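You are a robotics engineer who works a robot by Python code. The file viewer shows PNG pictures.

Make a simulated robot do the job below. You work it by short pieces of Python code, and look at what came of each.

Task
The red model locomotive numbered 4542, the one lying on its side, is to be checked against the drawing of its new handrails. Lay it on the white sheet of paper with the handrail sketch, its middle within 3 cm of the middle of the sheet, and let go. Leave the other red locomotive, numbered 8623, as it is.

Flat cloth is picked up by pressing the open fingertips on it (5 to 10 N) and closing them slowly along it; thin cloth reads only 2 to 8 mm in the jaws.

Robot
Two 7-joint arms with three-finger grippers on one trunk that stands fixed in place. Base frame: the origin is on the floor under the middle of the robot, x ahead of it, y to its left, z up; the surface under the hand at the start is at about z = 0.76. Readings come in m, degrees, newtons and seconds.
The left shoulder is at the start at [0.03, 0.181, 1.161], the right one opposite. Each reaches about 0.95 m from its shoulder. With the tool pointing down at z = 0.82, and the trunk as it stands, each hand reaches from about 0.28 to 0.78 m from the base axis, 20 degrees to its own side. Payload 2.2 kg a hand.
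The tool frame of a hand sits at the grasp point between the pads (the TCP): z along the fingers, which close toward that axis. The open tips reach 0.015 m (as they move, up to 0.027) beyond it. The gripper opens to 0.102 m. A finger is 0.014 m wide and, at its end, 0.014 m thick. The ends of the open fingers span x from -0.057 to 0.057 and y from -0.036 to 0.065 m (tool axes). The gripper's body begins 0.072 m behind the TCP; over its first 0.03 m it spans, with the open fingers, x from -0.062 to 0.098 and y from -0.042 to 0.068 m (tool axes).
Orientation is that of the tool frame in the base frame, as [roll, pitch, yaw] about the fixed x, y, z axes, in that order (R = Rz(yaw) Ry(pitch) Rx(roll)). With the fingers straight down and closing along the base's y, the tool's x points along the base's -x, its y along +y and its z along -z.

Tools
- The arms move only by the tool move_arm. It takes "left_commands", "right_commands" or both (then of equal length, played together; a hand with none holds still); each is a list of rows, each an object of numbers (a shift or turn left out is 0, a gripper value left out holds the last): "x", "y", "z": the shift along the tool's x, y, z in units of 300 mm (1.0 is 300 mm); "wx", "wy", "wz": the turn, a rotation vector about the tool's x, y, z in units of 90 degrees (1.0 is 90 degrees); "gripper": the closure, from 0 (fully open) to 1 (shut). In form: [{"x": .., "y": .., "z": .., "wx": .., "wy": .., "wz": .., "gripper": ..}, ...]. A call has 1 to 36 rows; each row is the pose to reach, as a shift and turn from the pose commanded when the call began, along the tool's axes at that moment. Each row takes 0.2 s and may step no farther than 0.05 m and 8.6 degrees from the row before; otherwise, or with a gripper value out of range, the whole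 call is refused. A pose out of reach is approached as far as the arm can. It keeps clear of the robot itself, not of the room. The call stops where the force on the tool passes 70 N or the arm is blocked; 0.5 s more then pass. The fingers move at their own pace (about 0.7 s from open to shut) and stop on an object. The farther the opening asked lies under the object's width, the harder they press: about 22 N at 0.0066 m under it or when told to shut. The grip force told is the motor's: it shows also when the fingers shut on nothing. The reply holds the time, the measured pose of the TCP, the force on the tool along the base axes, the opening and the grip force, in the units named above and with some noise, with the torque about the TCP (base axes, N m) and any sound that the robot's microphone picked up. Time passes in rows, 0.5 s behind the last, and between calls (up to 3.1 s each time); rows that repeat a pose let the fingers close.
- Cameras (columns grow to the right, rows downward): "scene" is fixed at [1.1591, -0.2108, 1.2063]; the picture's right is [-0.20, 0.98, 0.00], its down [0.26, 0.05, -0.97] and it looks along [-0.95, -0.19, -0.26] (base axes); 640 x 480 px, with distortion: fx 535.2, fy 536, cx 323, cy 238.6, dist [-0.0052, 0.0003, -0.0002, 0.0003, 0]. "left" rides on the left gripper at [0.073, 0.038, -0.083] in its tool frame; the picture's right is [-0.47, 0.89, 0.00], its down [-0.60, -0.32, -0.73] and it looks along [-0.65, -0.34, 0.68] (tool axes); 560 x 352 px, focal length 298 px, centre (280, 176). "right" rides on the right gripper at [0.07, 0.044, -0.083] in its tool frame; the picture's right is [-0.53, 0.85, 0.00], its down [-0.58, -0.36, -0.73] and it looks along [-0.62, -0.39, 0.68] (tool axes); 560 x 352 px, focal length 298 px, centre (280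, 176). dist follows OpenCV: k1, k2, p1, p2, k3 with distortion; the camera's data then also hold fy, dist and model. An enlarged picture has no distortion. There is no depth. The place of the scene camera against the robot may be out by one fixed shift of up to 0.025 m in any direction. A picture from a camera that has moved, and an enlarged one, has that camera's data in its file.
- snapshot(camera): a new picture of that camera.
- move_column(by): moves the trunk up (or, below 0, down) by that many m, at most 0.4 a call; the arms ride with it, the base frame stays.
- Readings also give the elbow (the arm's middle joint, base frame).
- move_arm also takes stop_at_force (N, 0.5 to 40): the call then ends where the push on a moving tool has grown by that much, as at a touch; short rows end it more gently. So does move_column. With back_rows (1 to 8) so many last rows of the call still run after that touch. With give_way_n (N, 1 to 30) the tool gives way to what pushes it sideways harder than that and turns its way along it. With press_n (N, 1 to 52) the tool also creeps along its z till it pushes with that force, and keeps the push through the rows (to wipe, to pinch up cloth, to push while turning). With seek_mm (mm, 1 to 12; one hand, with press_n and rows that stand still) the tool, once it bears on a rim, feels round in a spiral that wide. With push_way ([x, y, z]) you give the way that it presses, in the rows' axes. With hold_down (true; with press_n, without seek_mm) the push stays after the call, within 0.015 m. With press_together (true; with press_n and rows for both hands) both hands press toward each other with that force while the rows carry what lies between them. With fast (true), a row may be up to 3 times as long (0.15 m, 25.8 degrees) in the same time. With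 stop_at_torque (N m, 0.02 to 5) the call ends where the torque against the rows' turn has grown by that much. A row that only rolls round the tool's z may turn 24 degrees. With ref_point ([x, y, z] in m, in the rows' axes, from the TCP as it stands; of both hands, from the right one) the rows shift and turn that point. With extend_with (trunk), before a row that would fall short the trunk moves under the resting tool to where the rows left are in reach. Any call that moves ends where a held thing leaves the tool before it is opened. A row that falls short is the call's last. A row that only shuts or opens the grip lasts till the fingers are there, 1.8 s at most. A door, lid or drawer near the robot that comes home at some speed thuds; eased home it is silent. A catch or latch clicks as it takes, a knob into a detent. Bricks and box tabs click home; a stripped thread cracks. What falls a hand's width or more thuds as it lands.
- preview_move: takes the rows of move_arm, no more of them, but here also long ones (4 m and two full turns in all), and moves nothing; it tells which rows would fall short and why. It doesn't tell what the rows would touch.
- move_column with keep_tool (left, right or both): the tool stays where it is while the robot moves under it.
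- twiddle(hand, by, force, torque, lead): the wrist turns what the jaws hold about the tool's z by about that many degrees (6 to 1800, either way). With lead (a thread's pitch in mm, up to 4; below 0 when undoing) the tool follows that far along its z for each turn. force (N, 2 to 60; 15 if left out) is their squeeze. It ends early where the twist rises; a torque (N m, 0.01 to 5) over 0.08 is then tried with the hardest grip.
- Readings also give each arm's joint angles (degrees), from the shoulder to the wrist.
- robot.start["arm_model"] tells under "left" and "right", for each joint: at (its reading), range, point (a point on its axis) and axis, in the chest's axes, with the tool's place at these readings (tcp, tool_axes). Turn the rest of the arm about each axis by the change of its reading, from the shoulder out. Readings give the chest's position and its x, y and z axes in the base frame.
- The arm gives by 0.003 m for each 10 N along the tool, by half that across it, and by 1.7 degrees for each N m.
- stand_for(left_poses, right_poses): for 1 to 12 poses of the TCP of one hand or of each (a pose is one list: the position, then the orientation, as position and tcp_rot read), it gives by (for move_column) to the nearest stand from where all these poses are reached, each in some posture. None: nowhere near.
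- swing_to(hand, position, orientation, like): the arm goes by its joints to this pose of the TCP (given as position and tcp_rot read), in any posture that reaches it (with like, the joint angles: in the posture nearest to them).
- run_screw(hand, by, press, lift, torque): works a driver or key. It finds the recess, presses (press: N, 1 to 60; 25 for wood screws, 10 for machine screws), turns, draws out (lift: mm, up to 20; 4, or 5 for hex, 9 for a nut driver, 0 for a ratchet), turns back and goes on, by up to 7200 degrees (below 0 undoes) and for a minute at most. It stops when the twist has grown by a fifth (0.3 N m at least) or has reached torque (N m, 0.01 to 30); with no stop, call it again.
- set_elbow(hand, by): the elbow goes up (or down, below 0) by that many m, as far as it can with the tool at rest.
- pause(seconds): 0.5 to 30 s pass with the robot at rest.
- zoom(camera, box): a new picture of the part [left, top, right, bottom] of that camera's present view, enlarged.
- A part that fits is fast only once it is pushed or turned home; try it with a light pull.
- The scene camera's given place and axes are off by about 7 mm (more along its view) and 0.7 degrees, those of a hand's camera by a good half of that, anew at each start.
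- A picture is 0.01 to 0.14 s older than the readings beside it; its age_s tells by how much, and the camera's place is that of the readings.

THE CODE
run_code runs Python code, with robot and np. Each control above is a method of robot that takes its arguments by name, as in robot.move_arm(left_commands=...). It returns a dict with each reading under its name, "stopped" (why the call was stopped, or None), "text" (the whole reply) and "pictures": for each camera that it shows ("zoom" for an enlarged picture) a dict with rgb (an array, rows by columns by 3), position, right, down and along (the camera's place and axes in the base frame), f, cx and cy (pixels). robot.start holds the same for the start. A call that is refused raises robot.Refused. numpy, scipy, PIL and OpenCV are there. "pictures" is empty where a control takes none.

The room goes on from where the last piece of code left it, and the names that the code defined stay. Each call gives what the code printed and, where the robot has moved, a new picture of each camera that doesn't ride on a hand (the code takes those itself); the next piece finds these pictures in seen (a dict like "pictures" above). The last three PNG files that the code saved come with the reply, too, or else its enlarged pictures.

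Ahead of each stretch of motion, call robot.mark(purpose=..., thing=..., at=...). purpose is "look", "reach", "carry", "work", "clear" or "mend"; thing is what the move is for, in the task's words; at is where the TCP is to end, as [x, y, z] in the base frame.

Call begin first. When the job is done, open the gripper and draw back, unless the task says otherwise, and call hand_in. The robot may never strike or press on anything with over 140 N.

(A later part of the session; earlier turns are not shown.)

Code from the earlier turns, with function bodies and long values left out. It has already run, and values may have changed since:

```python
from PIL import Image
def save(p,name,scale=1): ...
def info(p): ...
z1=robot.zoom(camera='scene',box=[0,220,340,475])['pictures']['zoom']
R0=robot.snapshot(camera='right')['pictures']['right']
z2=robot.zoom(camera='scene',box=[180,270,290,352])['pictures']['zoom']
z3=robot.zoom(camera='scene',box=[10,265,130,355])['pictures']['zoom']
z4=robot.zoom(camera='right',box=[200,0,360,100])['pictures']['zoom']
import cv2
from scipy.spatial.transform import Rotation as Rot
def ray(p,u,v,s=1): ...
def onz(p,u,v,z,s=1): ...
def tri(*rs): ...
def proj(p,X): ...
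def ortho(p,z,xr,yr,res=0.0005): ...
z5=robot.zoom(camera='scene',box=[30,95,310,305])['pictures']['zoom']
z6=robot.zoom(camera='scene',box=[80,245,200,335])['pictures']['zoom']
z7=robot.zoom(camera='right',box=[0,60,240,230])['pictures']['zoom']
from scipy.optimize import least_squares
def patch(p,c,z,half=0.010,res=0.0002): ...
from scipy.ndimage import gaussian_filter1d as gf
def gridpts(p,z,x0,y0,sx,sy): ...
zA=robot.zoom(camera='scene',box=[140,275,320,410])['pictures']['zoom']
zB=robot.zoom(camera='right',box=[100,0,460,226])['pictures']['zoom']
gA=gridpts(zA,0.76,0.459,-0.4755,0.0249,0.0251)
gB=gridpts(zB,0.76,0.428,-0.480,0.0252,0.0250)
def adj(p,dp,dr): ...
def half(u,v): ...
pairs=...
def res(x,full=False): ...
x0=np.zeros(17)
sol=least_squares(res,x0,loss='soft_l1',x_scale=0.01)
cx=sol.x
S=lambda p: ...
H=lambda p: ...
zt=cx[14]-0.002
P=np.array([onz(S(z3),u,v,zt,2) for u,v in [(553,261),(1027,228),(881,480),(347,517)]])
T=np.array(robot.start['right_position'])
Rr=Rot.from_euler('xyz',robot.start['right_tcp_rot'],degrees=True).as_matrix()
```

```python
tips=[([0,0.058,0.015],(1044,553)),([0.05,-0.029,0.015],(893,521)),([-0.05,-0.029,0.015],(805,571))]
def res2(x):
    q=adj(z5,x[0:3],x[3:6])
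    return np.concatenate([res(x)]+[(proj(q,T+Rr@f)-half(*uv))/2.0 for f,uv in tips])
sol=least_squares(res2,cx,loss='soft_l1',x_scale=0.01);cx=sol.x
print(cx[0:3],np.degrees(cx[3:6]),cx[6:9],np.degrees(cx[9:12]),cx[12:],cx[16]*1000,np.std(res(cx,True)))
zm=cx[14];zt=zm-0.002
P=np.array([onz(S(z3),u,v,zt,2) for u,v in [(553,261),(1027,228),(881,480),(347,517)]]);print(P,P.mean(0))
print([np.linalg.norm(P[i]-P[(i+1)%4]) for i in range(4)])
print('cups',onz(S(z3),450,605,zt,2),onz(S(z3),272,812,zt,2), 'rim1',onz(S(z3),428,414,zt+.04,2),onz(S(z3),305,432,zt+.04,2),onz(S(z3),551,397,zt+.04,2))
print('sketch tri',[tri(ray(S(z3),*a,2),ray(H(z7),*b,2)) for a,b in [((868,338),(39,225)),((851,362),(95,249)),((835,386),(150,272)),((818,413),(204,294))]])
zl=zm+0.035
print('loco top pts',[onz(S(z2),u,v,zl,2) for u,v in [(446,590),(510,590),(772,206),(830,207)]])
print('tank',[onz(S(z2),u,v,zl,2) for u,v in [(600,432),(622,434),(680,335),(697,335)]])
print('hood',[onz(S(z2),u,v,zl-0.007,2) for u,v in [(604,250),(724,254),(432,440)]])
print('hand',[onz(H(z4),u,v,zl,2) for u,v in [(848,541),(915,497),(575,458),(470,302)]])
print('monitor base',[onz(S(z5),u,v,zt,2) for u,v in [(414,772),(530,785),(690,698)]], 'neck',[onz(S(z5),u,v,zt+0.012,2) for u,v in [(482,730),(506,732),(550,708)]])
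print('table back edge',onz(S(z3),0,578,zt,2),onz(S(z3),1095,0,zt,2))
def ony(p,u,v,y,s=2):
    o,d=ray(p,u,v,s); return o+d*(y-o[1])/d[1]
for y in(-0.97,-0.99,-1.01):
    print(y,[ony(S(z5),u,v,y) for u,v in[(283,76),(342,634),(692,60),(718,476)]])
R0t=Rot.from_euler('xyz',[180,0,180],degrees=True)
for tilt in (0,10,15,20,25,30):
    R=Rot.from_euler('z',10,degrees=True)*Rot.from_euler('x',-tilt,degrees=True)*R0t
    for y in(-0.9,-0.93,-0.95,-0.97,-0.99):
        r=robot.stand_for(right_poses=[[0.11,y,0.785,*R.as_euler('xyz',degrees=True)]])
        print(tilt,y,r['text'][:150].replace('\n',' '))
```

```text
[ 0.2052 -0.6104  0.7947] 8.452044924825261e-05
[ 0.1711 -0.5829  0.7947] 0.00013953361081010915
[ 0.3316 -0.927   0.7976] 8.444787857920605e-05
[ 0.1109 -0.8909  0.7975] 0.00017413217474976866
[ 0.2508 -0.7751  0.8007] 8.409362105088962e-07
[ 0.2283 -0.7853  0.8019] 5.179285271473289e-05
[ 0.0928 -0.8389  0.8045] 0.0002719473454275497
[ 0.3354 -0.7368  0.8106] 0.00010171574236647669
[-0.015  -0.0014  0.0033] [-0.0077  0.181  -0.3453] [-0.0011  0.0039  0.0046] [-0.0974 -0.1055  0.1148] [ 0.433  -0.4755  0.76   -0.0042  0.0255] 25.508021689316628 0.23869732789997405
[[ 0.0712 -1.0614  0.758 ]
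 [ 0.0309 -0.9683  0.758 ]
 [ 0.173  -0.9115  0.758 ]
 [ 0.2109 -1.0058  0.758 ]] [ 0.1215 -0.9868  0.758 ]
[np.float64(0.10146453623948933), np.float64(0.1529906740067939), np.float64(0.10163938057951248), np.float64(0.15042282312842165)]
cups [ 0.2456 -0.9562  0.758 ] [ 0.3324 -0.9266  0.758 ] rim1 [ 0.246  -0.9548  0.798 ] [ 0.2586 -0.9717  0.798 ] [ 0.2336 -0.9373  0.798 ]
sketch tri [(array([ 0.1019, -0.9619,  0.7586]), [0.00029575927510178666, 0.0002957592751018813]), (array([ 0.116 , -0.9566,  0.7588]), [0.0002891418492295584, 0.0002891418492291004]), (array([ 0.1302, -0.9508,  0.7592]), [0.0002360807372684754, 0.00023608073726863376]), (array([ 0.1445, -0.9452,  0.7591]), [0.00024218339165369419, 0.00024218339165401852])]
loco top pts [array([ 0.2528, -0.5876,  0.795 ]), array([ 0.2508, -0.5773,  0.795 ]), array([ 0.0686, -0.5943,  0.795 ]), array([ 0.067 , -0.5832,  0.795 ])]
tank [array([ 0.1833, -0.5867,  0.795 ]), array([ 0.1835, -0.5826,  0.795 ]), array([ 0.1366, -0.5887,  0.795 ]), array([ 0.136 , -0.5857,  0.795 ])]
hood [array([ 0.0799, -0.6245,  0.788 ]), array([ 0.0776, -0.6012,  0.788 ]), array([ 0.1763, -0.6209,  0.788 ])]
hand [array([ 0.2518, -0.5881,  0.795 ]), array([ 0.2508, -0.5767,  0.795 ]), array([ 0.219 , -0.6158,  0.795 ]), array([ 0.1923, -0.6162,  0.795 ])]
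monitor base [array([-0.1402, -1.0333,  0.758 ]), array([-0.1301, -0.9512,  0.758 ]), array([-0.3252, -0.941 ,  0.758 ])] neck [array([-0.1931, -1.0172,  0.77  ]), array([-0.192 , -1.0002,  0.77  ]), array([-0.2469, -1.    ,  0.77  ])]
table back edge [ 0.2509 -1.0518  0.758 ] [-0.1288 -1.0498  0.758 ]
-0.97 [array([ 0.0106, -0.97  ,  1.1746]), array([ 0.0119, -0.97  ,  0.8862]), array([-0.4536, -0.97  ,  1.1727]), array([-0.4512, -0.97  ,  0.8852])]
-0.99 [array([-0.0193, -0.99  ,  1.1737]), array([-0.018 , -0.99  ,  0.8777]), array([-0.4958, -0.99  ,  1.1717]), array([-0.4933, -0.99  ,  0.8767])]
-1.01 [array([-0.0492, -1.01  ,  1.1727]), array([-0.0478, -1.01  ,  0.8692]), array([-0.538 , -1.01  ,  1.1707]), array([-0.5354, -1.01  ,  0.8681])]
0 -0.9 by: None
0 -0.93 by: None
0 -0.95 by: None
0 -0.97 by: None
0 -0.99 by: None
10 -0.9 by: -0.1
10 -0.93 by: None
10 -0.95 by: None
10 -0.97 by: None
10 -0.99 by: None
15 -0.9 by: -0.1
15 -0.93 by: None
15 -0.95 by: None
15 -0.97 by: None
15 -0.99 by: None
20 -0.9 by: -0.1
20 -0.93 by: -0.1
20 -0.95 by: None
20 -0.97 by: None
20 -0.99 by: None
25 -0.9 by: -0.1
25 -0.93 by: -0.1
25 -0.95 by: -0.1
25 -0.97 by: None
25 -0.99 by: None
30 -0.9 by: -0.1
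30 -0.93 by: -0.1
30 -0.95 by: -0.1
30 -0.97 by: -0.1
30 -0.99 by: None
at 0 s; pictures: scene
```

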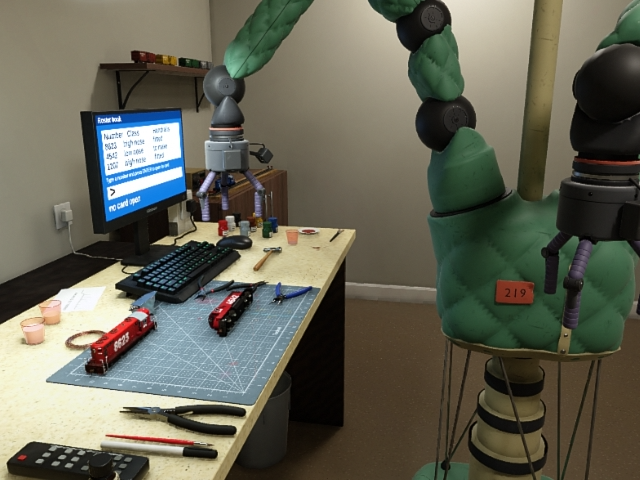

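```python
AM=robot.start['arm_model']['right']
def fk(q,chest=None,CA=None):
    chest=np.array(robot.start['chest position']) if chest is None else np.array(chest)
    CA=np.array(robot.start['chest axes']).T if CA is None else CA
    R=np.eye(3);t=np.zeros(3);pts=[]
    for i in range(7):
        p=np.array(AM['point'][i]);a=np.array(AM['axis'][i]);a=a/np.linalg.norm(a)
        pts.append(chest+CA@(R@p+t))
        Ri=Rot.from_rotvec(a*np.radians(q[i]-AM['at'][i])).as_matrix()
        t=t+R@(p-Ri@p);R=R@Ri
    return chest+CA@(R@np.array(AM['tcp'])+t),CA@R@np.array(AM['tool_axes']).T,np.array(pts)
print(fk(robot.start['right_joint angles']))
def row(p0,R0_,p,R,g=None):
    d=R0_.inv().apply(np.array(p)-p0)/0.3;w=(R0_.inv()*R).as_rotvec()/(np.pi/2)
    r=dict(x=d[0],y=d[1],z=d[2],wx=w[0],wy=w[1],wz=w[2])
    if g is not None:r['gripper']=g
    return {k:float(v) for k,v in r.items()}
pc=np.array(robot.start['right_position']);Rc=Rot.from_euler('xyz',robot.start['right_tcp_rot'],degrees=True)
sh=fk(robot.start['right_joint angles'])[2][1]
for tilt in (15,20,25,30,35,40):
    R=Rot.from_euler('z',10,degrees=True)*Rot.from_euler('x',-tilt,degrees=True)*R0t
    for y in(-0.95,-0.97,-0.99):
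        p=np.array([0.11,y,0.785])
        r=robot.preview_move(right_commands=[row(pc,Rc,p,R)])
        print(tilt,y,round(np.linalg.norm(p-R.apply([0,0,0.2285])-sh),4),r['text'][:400].replace('\n',' '))
```

```text
(array([ 0.1638, -0.5869,  1.0009]), array([[-1.    , -0.0007,  0.0015],
       [-0.0006,  1.    , -0.0023],
       [-0.0015, -0.0023, -1.    ]]), array([[ 0.0301, -0.1241,  1.0045],
       [ 0.0301, -0.1815,  1.1618],
       [ 0.0247, -0.232 ,  1.342 ],
       [ 0.0545, -0.3658,  1.4751],
       [ 0.0943, -0.4562,  1.4124],
       [ 0.1634, -0.5864,  1.2294],
       [ 0.1636, -0.5865,  1.1594]]))
15 -0.95 0.7305 every row is in reach
15 -0.97 0.75 right hand would fall short: row 1 (row 1: the arm is stretched; short by 0.028 m and 1.0 degrees; no clear posture reaches the last pose from here; it does with the tool turned by [-30.0, -5.0, 0.0] degrees about the base axes; with extend_with the robot looks for a place from which the rows are in reach)
15 -0.99 0.7695 right hand would fall short: row 1 (row 1: the arm is stretched; short by 0.052 m and 2.0 degrees; no clear posture reaches the last pose from here; with extend_with the robot looks for a place from which the rows are in reach)
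20 -0.95 0.7134 every row is in reach
20 -0.97 0.7328 right hand would fall short: row 1 (row 1: the arm is stretched; short by 0.007 m and 0.0 degrees; the last pose is in reach with the trunk moved by -0.05 m; with extend_with the robot looks for a place from which the rows are in reach)
20 -0.99 0.7522 right hand would fall short: row 1 (row 1: the arm is stretched; short by 0.031 m and 2.0 degrees; no clear posture reaches the last pose from here; with extend_with the robot looks for a place from which the rows are in reach)
25 -0.95 0.6973 every row is in reach
25 -0.97 0.7166 every row is in reach
25 -0.99 0.736 right hand would fall short: row 1 (row 1: the arm is stretched; short by 0.011 m and 1.0 degrees; the last pose is in reach with the trunk moved by -0.05 m; with extend_with the robot looks for a place from which the rows are in reach)
30 -0.95 0.6826 every row is in reach
30 -0.97 0.7018 every row is in reach
30 -0.99 0.7211 every row is in reach
35 -0.95 0.6694 every row is in reach
35 -0.97 0.6885 every row is in reach
35 -0.99 0.7077 every row is in reach
40 -0.95 0.6579 every row is in reach
40 -0.97 0.6769 every row is in reach
40 -0.99 0.696 every row is in reach
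at 0 s; pictures: scene
```

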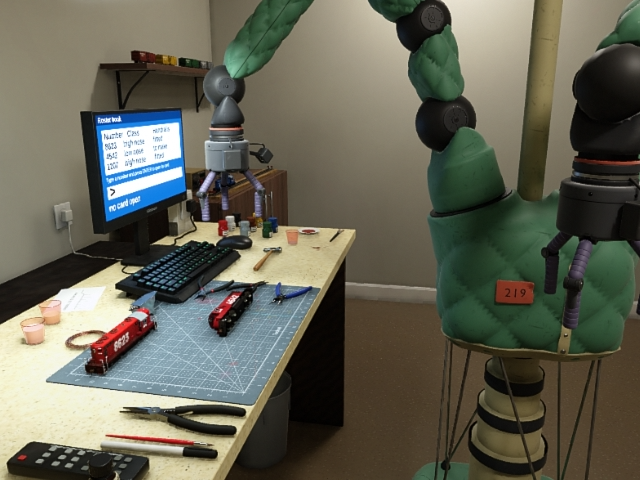

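```python
robot.mark(purpose='reach',thing='red model locomotive 4542',at=[0.2,-0.586,0.792])
r1=robot.move_column(by=-0.11);print(r1['text'])
s1=robot.snapshot(camera='right');R1=s1['pictures']['right'];save(R1,'r.png',2);print(info(R1));print(s1['text'])
zB1=robot.zoom(camera='right',box=[100,0,460,226])['pictures']['zoom']
zC1=robot.zoom(camera='right',box=[150,0,400,180])['pictures']['zoom'];save(zC1,'zc.png',2)
```

```text
time: 1.9
left_position: [0.5339, -0.0293, 0.883]
left_tcp_rot: [179.9, -0.2, 179.9]
left_wrist_force: [0.1, -0.1, 0.2]
left_ft_torque: [0.0, 0.01, 0.04]
left_finger_gap: 0.0999
left_grip_force: 0.0
left_joint angles: [-23.4, 38.2, 17.4, 83.4, -23.7, 51.7, 39.9]
left_elbow: [0.298, 0.1498, 1.3015]
right_position: [0.1657, -0.5879, 0.8881]
right_tcp_rot: [179.9, 0.0, -180.0]
right_wrist_force: [0.9, 0.2, -0.8]
right_ft_torque: [0.0, 0.03, 0.02]
right_finger_gap: 0.0995
right_grip_force: 0.1
right_joint angles: [69.6, -5.3, 21.2, 106.9, -11.0, 38.9, -62.1]
right_elbow: [0.0547, -0.3644, 1.3661]
trunk travel left (down, up): [-0.135, 0.405]
chest position: [0.0029, -0.0019, 1.0516]
chest axes: [[1.0, 0.0, -0.0022], [0.0, 1.0, 0.0018], [0.0022, -0.0018, 1.0]]
{'position': array([ 0.0968, -0.5435,  0.9706]), 'right': array([0.5335, 0.8459, 0.0015]), 'down': array([ 0.5776, -0.3655,  0.7299]), 'along': array([ 0.618 , -0.3885, -0.6835]), 'f': 298.5, 'cx': 280.0, 'cy': 176.0, 'age_s': 0.089}
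taken
at 2 s; pictures: scene, r.png, zc.png
```

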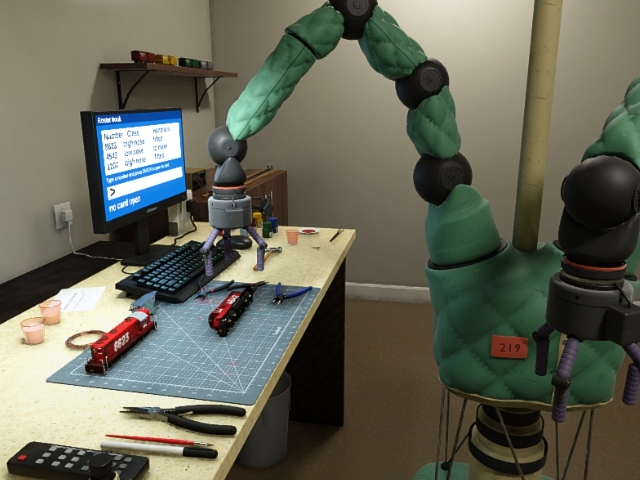

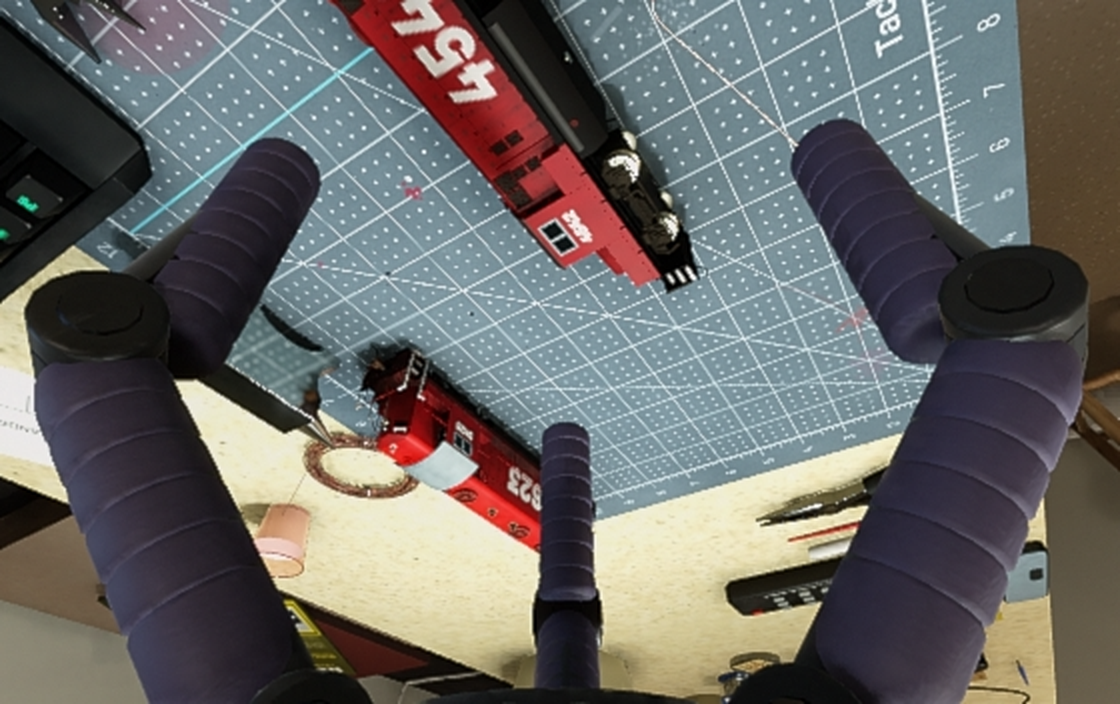

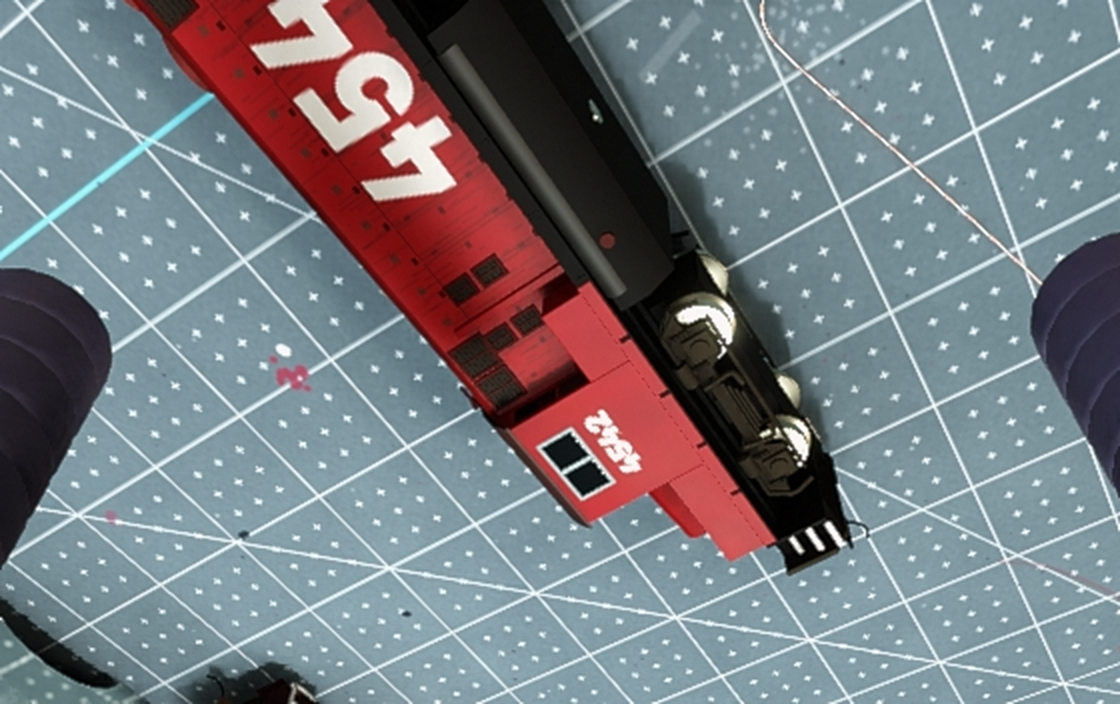

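```python
def gridpts2(p,z,x0,y0,s,th):
    out=[]
    for i in range(1,18):
        for j in range(1,12):
            c=(x0-i*s*np.cos(th)+j*s*np.sin(th),y0-i*s*np.sin(th)-j*s*np.cos(th))
            im,g=patch(p,c,z)
            if im is None: continue
            if np.percentile(im[...,2],1)<95 or np.percentile(im[...,0]-im[...,2],99)>5: continue
            G=im.mean(-1)
            px=gf(np.median(G,0),2);py=gf(np.median(G,1),2)
            m=np.abs(g)<0.008
            a=np.argmax(np.where(m,px,0));b=np.argmax(np.where(m,py,0))
            if px[a]-np.median(px)<20 or py[b]-np.median(py)<20: continue
            out.append((i,j,*proj(p,[c[0]+g[a],c[1]+g[b],z])))
    return np.array(out)
def pnp(p,g,s=0.0254):
    W=np.stack([-g[:,0]*s,-g[:,1]*s,0*g[:,0]],-1)+[0.43,-0.477,0.758]
    so=least_squares(lambda x:(proj(adj(p,x[:3],x[3:]),W)-g[:,2:]).ravel(),np.zeros(6),loss='soft_l1',x_scale=0.01)
    print(len(g),'origin in base by this camera',np.array([0.43,-0.477,0.758])-so.x[:3],'rot',np.degrees(so.x[3:]),np.std(so.fun))
    return so.x
gB1=gridpts2(H(zB1),zm,cx[12],cx[13],cx[16],cx[15])
xa=pnp(zA,gA);xb=pnp(zB,gB);xb1=pnp(zB1,gB1)
q=adj(zC1,np.zeros(3),xb1[3:])
zz=0.758-xb1[2]
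Image.fromarray(np.vstack([ortho(q,zz+h,(0.06,0.28),(-0.64,-0.56),0.0002) for h in(0.0348,0.027,0.0175)])).save('o1.png')
def Rg(yaw,tu=12,tn=3):
    # loco frame u,n,z ; wrist leans toward +u by tu and toward +n by tn
    return Rot.from_euler('z',yaw,degrees=True)*Rot.from_euler('x',-tn,degrees=True)*Rot.from_euler('y',tu,degrees=True)*Rot.from_euler('z',-60,degrees=True)*R0t
FD=np.array([[0,1,0],[.866,-.5,0],[-.866,-.5,0]])
print(Rg(0).apply([0,0,1]));print(Rg(0).apply(FD*0.042+[0,0,0.024]));print(Rg(0).apply(FD*0.058+[0,0,0.015]))
pc=np.array([0.1657,-0.5879,0.8881]);Rc=Rot.from_euler('xyz',[179.9,0,180],degrees=True)
def tcp_for(c,yaw,z): return np.array([*c,z])+Rot.from_euler('z',yaw,degrees=True).apply([0.040,0.011,0])
rows=[row(pc,Rc,tcp_for([0.160,-0.601],2,0.84),Rg(2)),row(pc,Rc,tcp_for([0.160,-0.601],2,0.793),Rg(2)),row(pc,Rc,tcp_for([0.150,-0.65],10,0.87),Rg(10)),row(pc,Rc,tcp_for([0.14,-0.8],35,0.87),Rg(35)),row(pc,Rc,tcp_for([0.122,-0.978],52,0.85),Rg(52)),row(pc,Rc,tcp_for([0.122,-0.978],52,0.79),Rg(52))]
print(robot.preview_move(right_commands=rows)['text'])
sh=fk(r1['right_joint angles'],r1['chest position'])[2][1]
for z in(0.79,0.85,0.87):print(np.linalg.norm(tcp_for([0.122,-0.978],52,z)-Rg(52).apply([0,0,0.2285])-sh))
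```

```text
94 origin in base by this camera [ 0.4521 -0.4759  0.7586] rot [-0.0082  0.181  -0.1057] 0.09994533278125724
69 origin in base by this camera [ 0.4324 -0.4782  0.7568] rot [-0.103  -0.1076  0.3555] 0.0895998204507345
56 origin in base by this camera [ 0.4334 -0.4775  0.7571] rot [-0.0743 -0.0484  0.3225] 0.11676117778631567
[-0.2079 -0.0512 -0.9768]
[[ 0.0306  0.0193 -0.0321]
 [-0.0406  0.0201 -0.017 ]
 [-0.005  -0.0432 -0.0212]]
[[ 0.046   0.0276 -0.0266]
 [-0.0522  0.0287 -0.0057]
 [-0.0031 -0.0587 -0.0116]]
every row is in reach
0.7264801787893153
0.7256774428069555
0.7265116548323256
at 2 s; pictures: scene, o1.png
```

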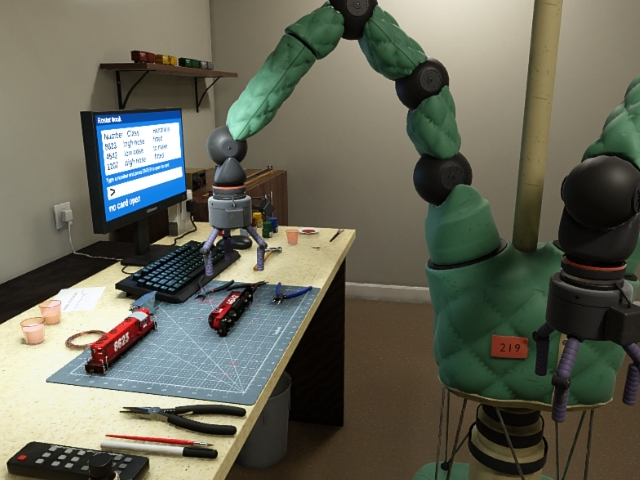

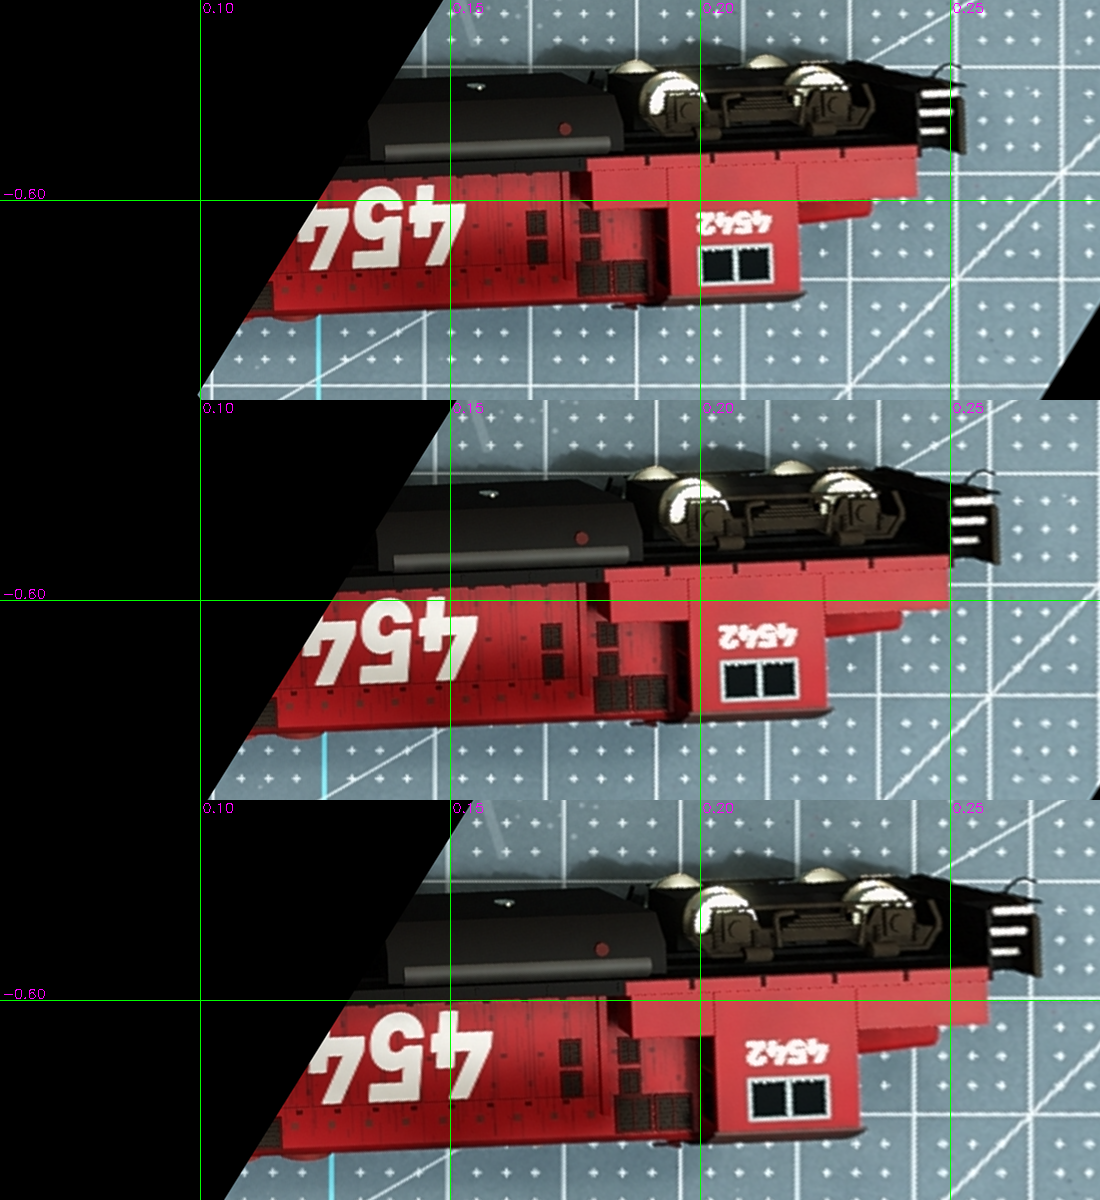

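```python
from scipy.spatial.transform import Slerp
def go(poses,**kw):
    global pc,Rc
    rows=[row(pc,Rc,*p) for p in poses]
    r=robot.move_arm(right_commands=rows,**kw)
    pc,Rc=np.array(poses[-1][0]),poses[-1][1]
    print('stopped',r['stopped']);print('\n'.join(l for l in r['text'].split('\n') if not l.startswith('left')))
    print('cmd',pc,Rc.as_euler('xyz',degrees=True))
    return r
def line(p,R,n,g=None):
    sl=Slerp([0,1],Rot.concatenate([Rc,R]));t=np.arange(1,n+1)/n;s=0.5*t+0.5*(3*t**2-2*t**3)
    return [(pc+(np.array(p)-pc)*k,sl(min(k,1.0)),g) for k in s]
TU,TN=13,5
robot.mark(purpose='reach',thing='red model locomotive 4542',at=[0.203,-0.590,0.795])
r2=go(line([0.205,-0.589,0.842],Rg(2,TU,TN),10,0.0))
R2=robot.snapshot(camera='right')['pictures']['right'];save(R2,'r.png',2);print(info(R2))
zS2=robot.zoom(camera='scene',box=[170,240,310,345])['pictures']['zoom'];save(zS2,'zs.png',2)
```

```text
stopped None
time: 5.1
right_position: [0.2044, -0.5871, 0.8421]
right_tcp_rot: [-166.0, -2.0, 121.3]
right_wrist_force: [-0.6, 0.1, -0.4]
right_ft_torque: [0.01, 0.0, 0.0]
right_finger_gap: 0.0995
right_grip_force: 0.0
right_joint angles: [57.8, -0.9, 31.4, 98.0, -37.6, 42.7, 29.2]
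right_elbow: [0.094, -0.3924, 1.3242]
right joints allow a turn about the tool's z of: [150.0, -200.0]
trunk travel left (down, up): [-0.135, 0.405]
chest position: [0.0031, -0.0019, 1.0516]
chest axes: [[1.0, 0.0, -0.0024], [0.0, 1.0, 0.0018], [0.0024, -0.0018, 1.0]]
cmd [ 0.205 -0.589  0.842] [-166.2427   -2.0957  121.1771]
{'position': array([ 0.2244, -0.4979,  0.9132]), 'right': array([ 0.9747, -0.0252, -0.2222]), 'down': array([ 0.1616, -0.608 ,  0.7773]), 'along': array([-0.1548, -0.7935, -0.5886]), 'f': 298.5, 'cx': 280.0, 'cy': 176.0, 'age_s': 0.091}
at 5 s; pictures: scene, r.png, zs.png
```

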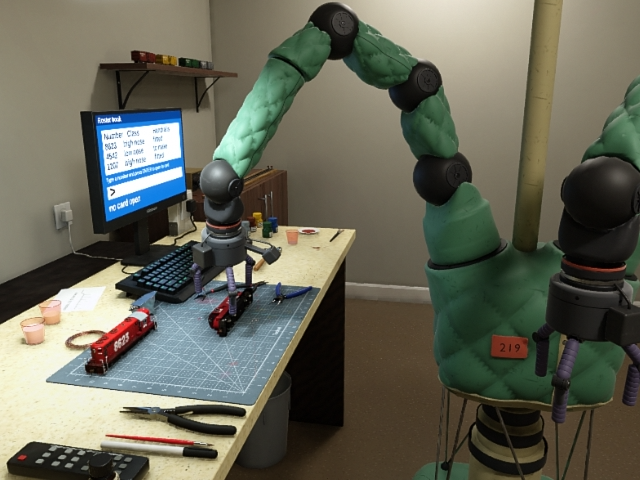

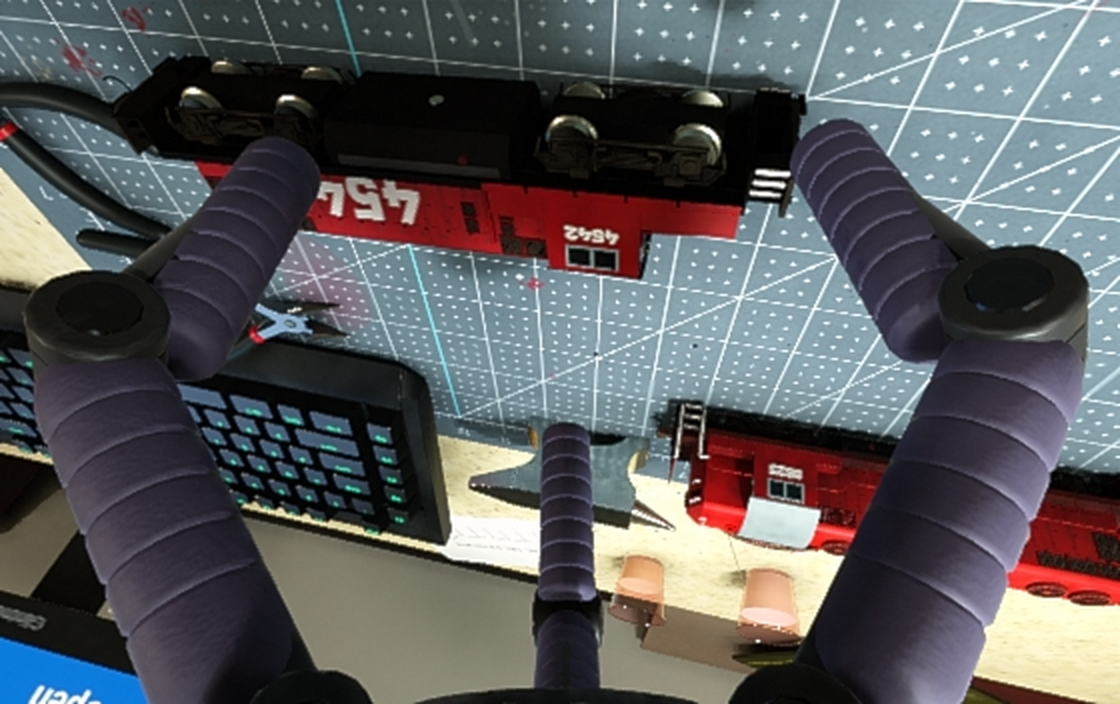

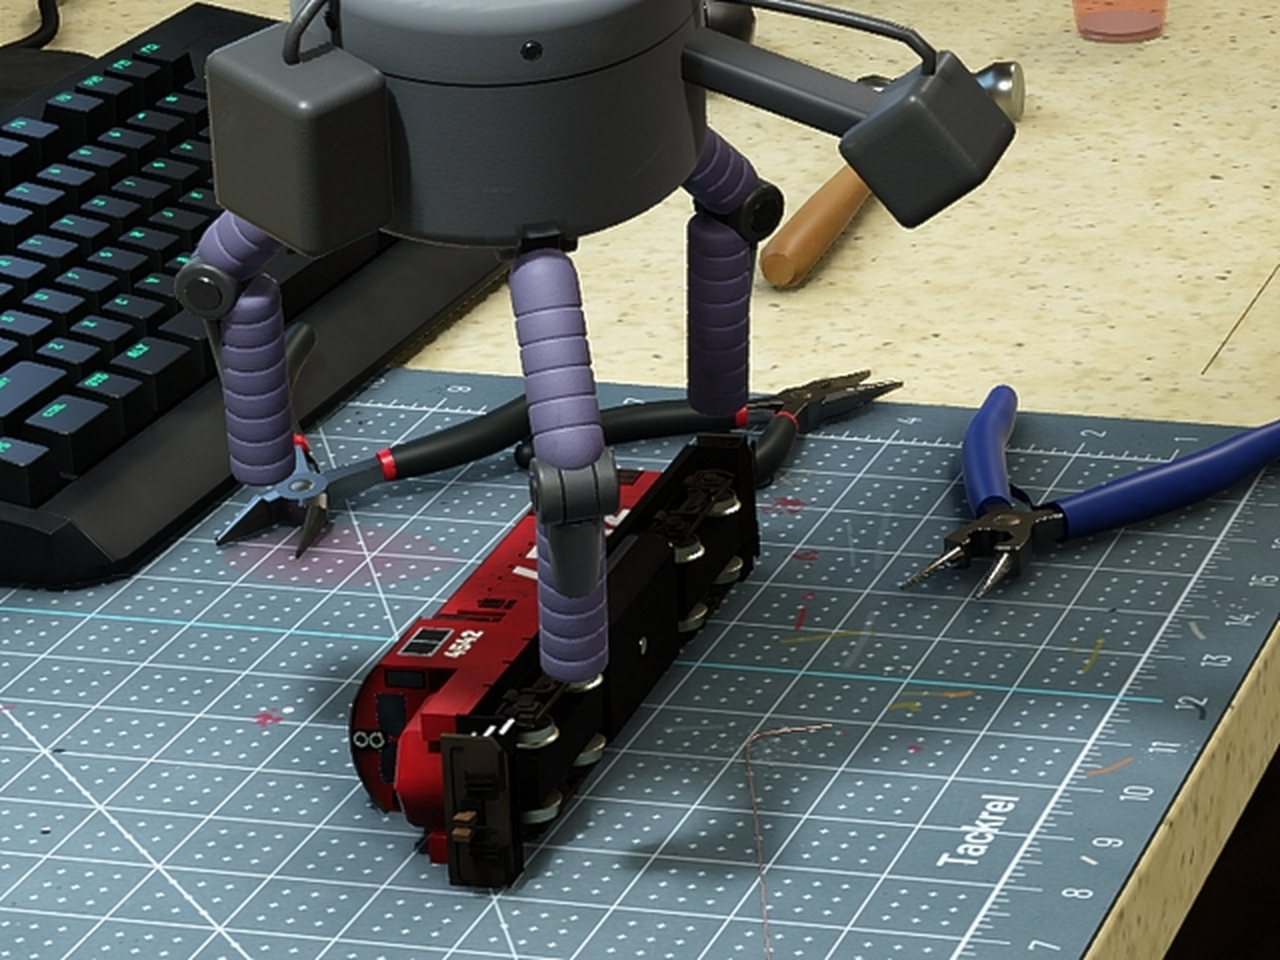

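```python
zB2=robot.zoom(camera='right',box=[100,0,460,226])['pictures']['zoom']
gB2=gridpts2(zB2,0.757,0.433,-0.4778,0.0254,-0.005)
xb2=pnp(zB2,gB2)
M2=lambda p:adj(p,xb2[:3],xb2[3:]); MS=lambda p:adj(p,xa[:3],xa[3:]); M0=lambda p:adj(p,xb[:3],xb[3:]); M1=lambda p:adj(p,xb1[:3],xb1[3:])
# mat frame: origin (0.43,-0.477,0.758)
T=np.array(r2['right_position']);Rm=Rot.from_euler('xyz',r2['right_tcp_rot'],degrees=True)
def draw(p,T,Rm,r=0.058,dep=0.015,rad=0.007,s=2):
    im=cv2.resize(p['rgb'],None,fx=s,fy=s,interpolation=cv2.INTER_CUBIC)
    im=(255*(im/255.)**0.7).astype(np.uint8)
    a=np.linspace(0,2*np.pi,40)
    for f in FD:
        for dz in (dep,dep-0.02):
            C=T+Rm.apply(f*r+[0,0,dz]+rad*np.stack([np.cos(a),np.sin(a),0*a],-1))
            cv2.polylines(im,[np.round((proj(p,C)+.5)*s-.5).astype(np.int32)],True,(0,255,0),1)
    return im
print('tips',[tri(ray(MS(zS2),*a,2),ray(M2(R2),*b,2)) for a,b in[((575,668),(830,153)),((718,403),(281,170)),((264,472),(566,434))]])
print(T+Rm.apply(FD*0.058+[0,0,0.015]))
print('tank screw',tri(ray(MS(z2),702,475,2),ray(M2(R2),436,100,2),ray(M1(zC1),596,112,2)))
print('window',tri(ray(MS(z2),424,471,2),ray(M2(R2),591,258,2),ray(M1(zC1),575,463,2)))
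print('pilot front top',tri(ray(MS(z2),446,590,2),ray(M2(R2),783,215,2),ray(M1(zC1),790,574,2)))
print('pilot rear top',onz(MS(z2),772,206,0.793,2))
PM=np.array([onz(MS(z3),u,v,0.7568,2) for u,v in [(553,261),(1027,228),(881,480),(347,517)]]);print(PM,PM.mean(0))
Image.fromarray(draw(MS(zS2),T,Rm)).save('a.png');Image.fromarray(draw(M2(zB2),T,Rm)).save('b.png')
im=np.vstack([ortho(M2(R2),0.758+0.035,(0.05,0.27),(-0.64,-0.56),0.0002),ortho(M2(R2),0.758+0.027,(0.05,0.27),(-0.64,-0.56),0.0002),ortho(M0(z4),0.758+0.024,(0.05,0.27),(-0.64,-0.56),0.0002)])
Image.fromarray((255*(im/255.)**0.6).astype(np.uint8)).save('o1.png')
```

```text
29 origin in base by this camera [ 0.4302 -0.4801  0.757 ] rot [-0.0144  0.0092  0.4382] 0.11533429782980455
tips [(array([ 0.25  , -0.5603,  0.8101]), [0.0003519222363771833, 0.000351922236377099]), (array([ 0.1502, -0.5625,  0.8326]), [0.00024974518910170863, 0.00024974518910205243]), (array([ 0.2039, -0.6476,  0.8297]), [0.00021097016535027782, 0.00021097016535021558])]
[[ 0.2489 -0.5589  0.8135]
 [ 0.151  -0.5605  0.8363]
 [ 0.2032 -0.6463  0.8328]]
tank screw (array([ 0.1573, -0.5797,  0.7758]), [0.00020164197619381224, 0.00025751151760484173, 0.00016237806969410915])
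window (array([ 0.2033, -0.6125,  0.7925]), [0.0001256861559543179, 0.00018438815832378785, 0.00013813834170865554])
pilot front top (array([ 0.2497, -0.5899,  0.7923]), [8.052879499113222e-05, 0.00023512034953575303, 0.0002002800737818442])
pilot rear top [ 0.0681 -0.5968  0.793 ]
[[ 0.074  -1.0605  0.7568]
 [ 0.0336 -0.9681  0.7568]
 [ 0.1746 -0.911   0.7568]
 [ 0.2127 -1.0046  0.7568]] [ 0.1237 -0.9861  0.7568]
at 5 s; pictures: a.png, b.png, o1.png
```

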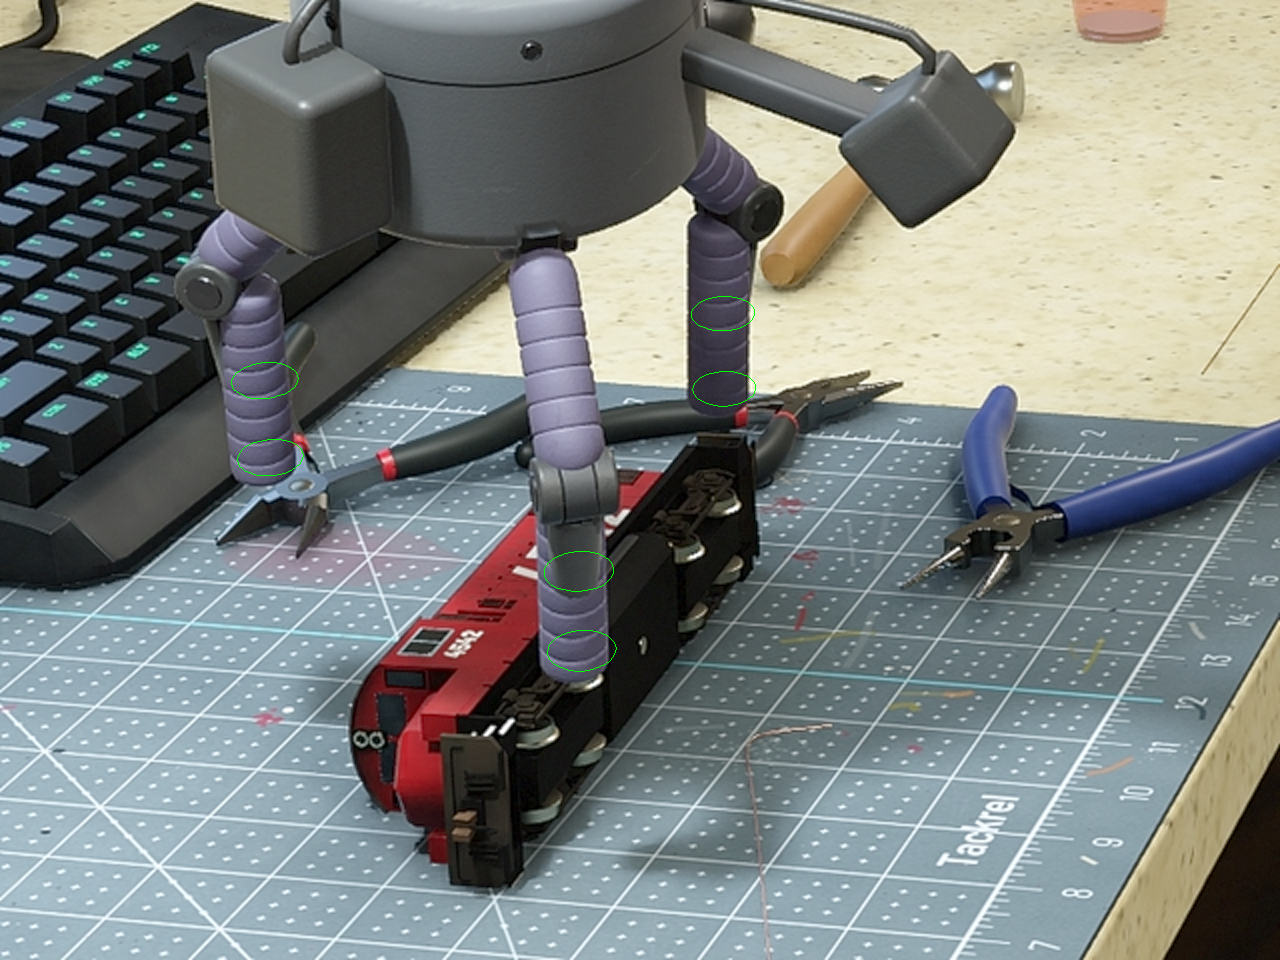

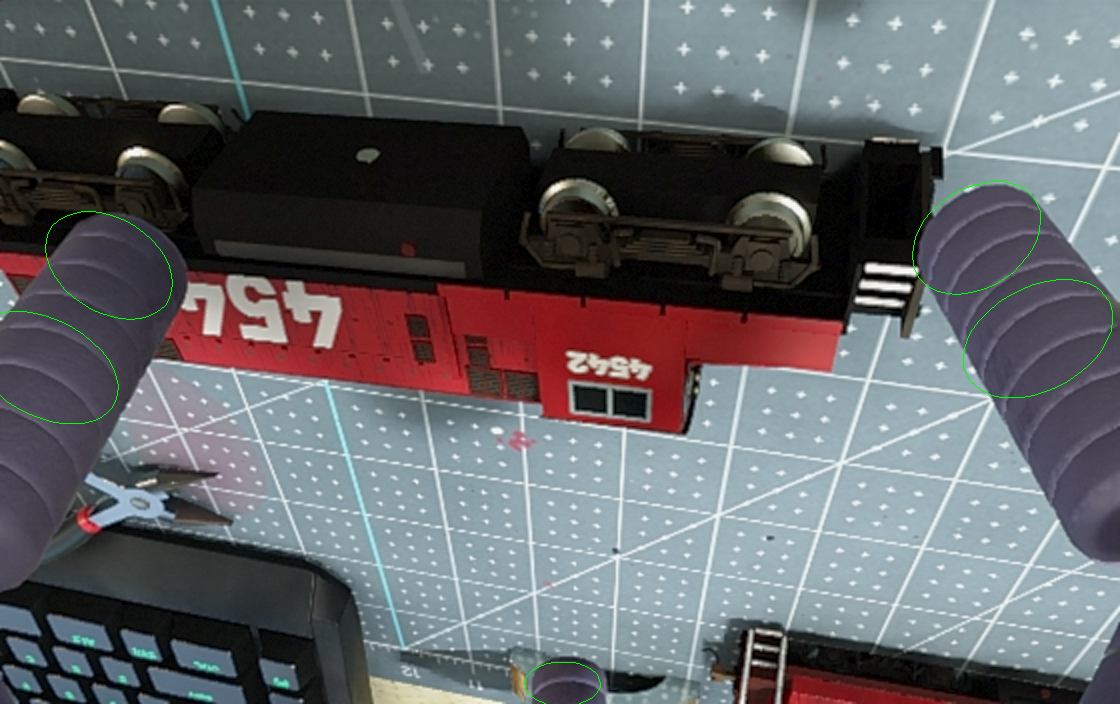

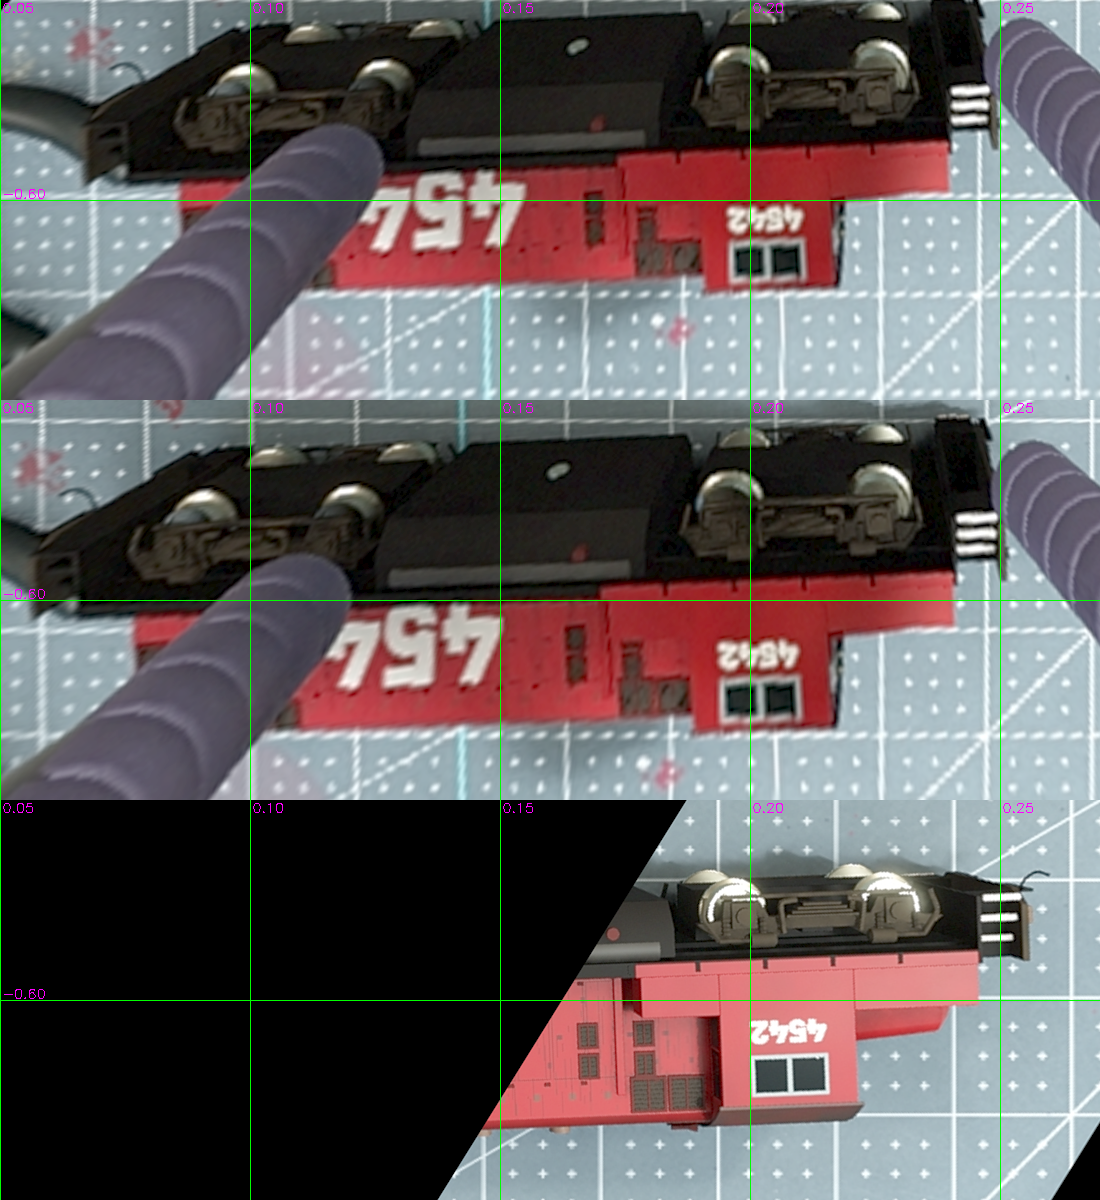

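```python
pg=np.array([0.2005,-0.589,0.7975]);RG=Rg(3,TU,TN)
robot.mark(purpose='reach',thing='red model locomotive 4542',at=pg.tolist())
r3=go(line(pg,RG,5,0.0)+[(pg,RG,0.22),(pg,RG,0.55)])
R3=robot.snapshot(camera='right')['pictures']['right'];save(R3,'r.png',2);print(info(R3))
zS3=robot.zoom(camera='scene',box=[170,240,310,345])['pictures']['zoom'];save(zS3,'zs.png',2)
```

```text
stopped None
time: 8.2
right_position: [0.1999, -0.5869, 0.7977]
right_tcp_rot: [-166.3, -2.0, 122.2]
right_wrist_force: [-1.4, -0.6, -0.6]
right_mean force: [-0.32, -0.2, 0.18]
right_ft_torque: [0.04, -0.03, -0.01]
right_finger_gap: 0.0656
right_grip_force: 22.5
right_joint angles: [59.6, 2.8, 34.4, 96.4, -41.4, 37.6, 31.7]
right_elbow: [0.1067, -0.4128, 1.3025]
right joints allow a turn about the tool's z of: [150.0, -210.0]
trunk travel left (down, up): [-0.135, 0.405]
chest position: [0.003, -0.002, 1.0516]
chest axes: [[1.0, -0.0001, -0.0024], [0.0001, 1.0, 0.0019], [0.0024, -0.0019, 1.0]]
cmd [ 0.2005 -0.589   0.7975] [-166.2427   -2.0957  122.1771]
{'position': array([ 0.2169, -0.4968,  0.8685]), 'right': array([ 0.9756, -0.008 , -0.2194]), 'down': array([ 0.1695, -0.6077,  0.7758]), 'along': array([-0.1396, -0.7941, -0.5916]), 'f': 298.5, 'cx': 280.0, 'cy': 176.0, 'age_s': 0.113}
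at 8 s; pictures: scene, r.png, zs.png
```

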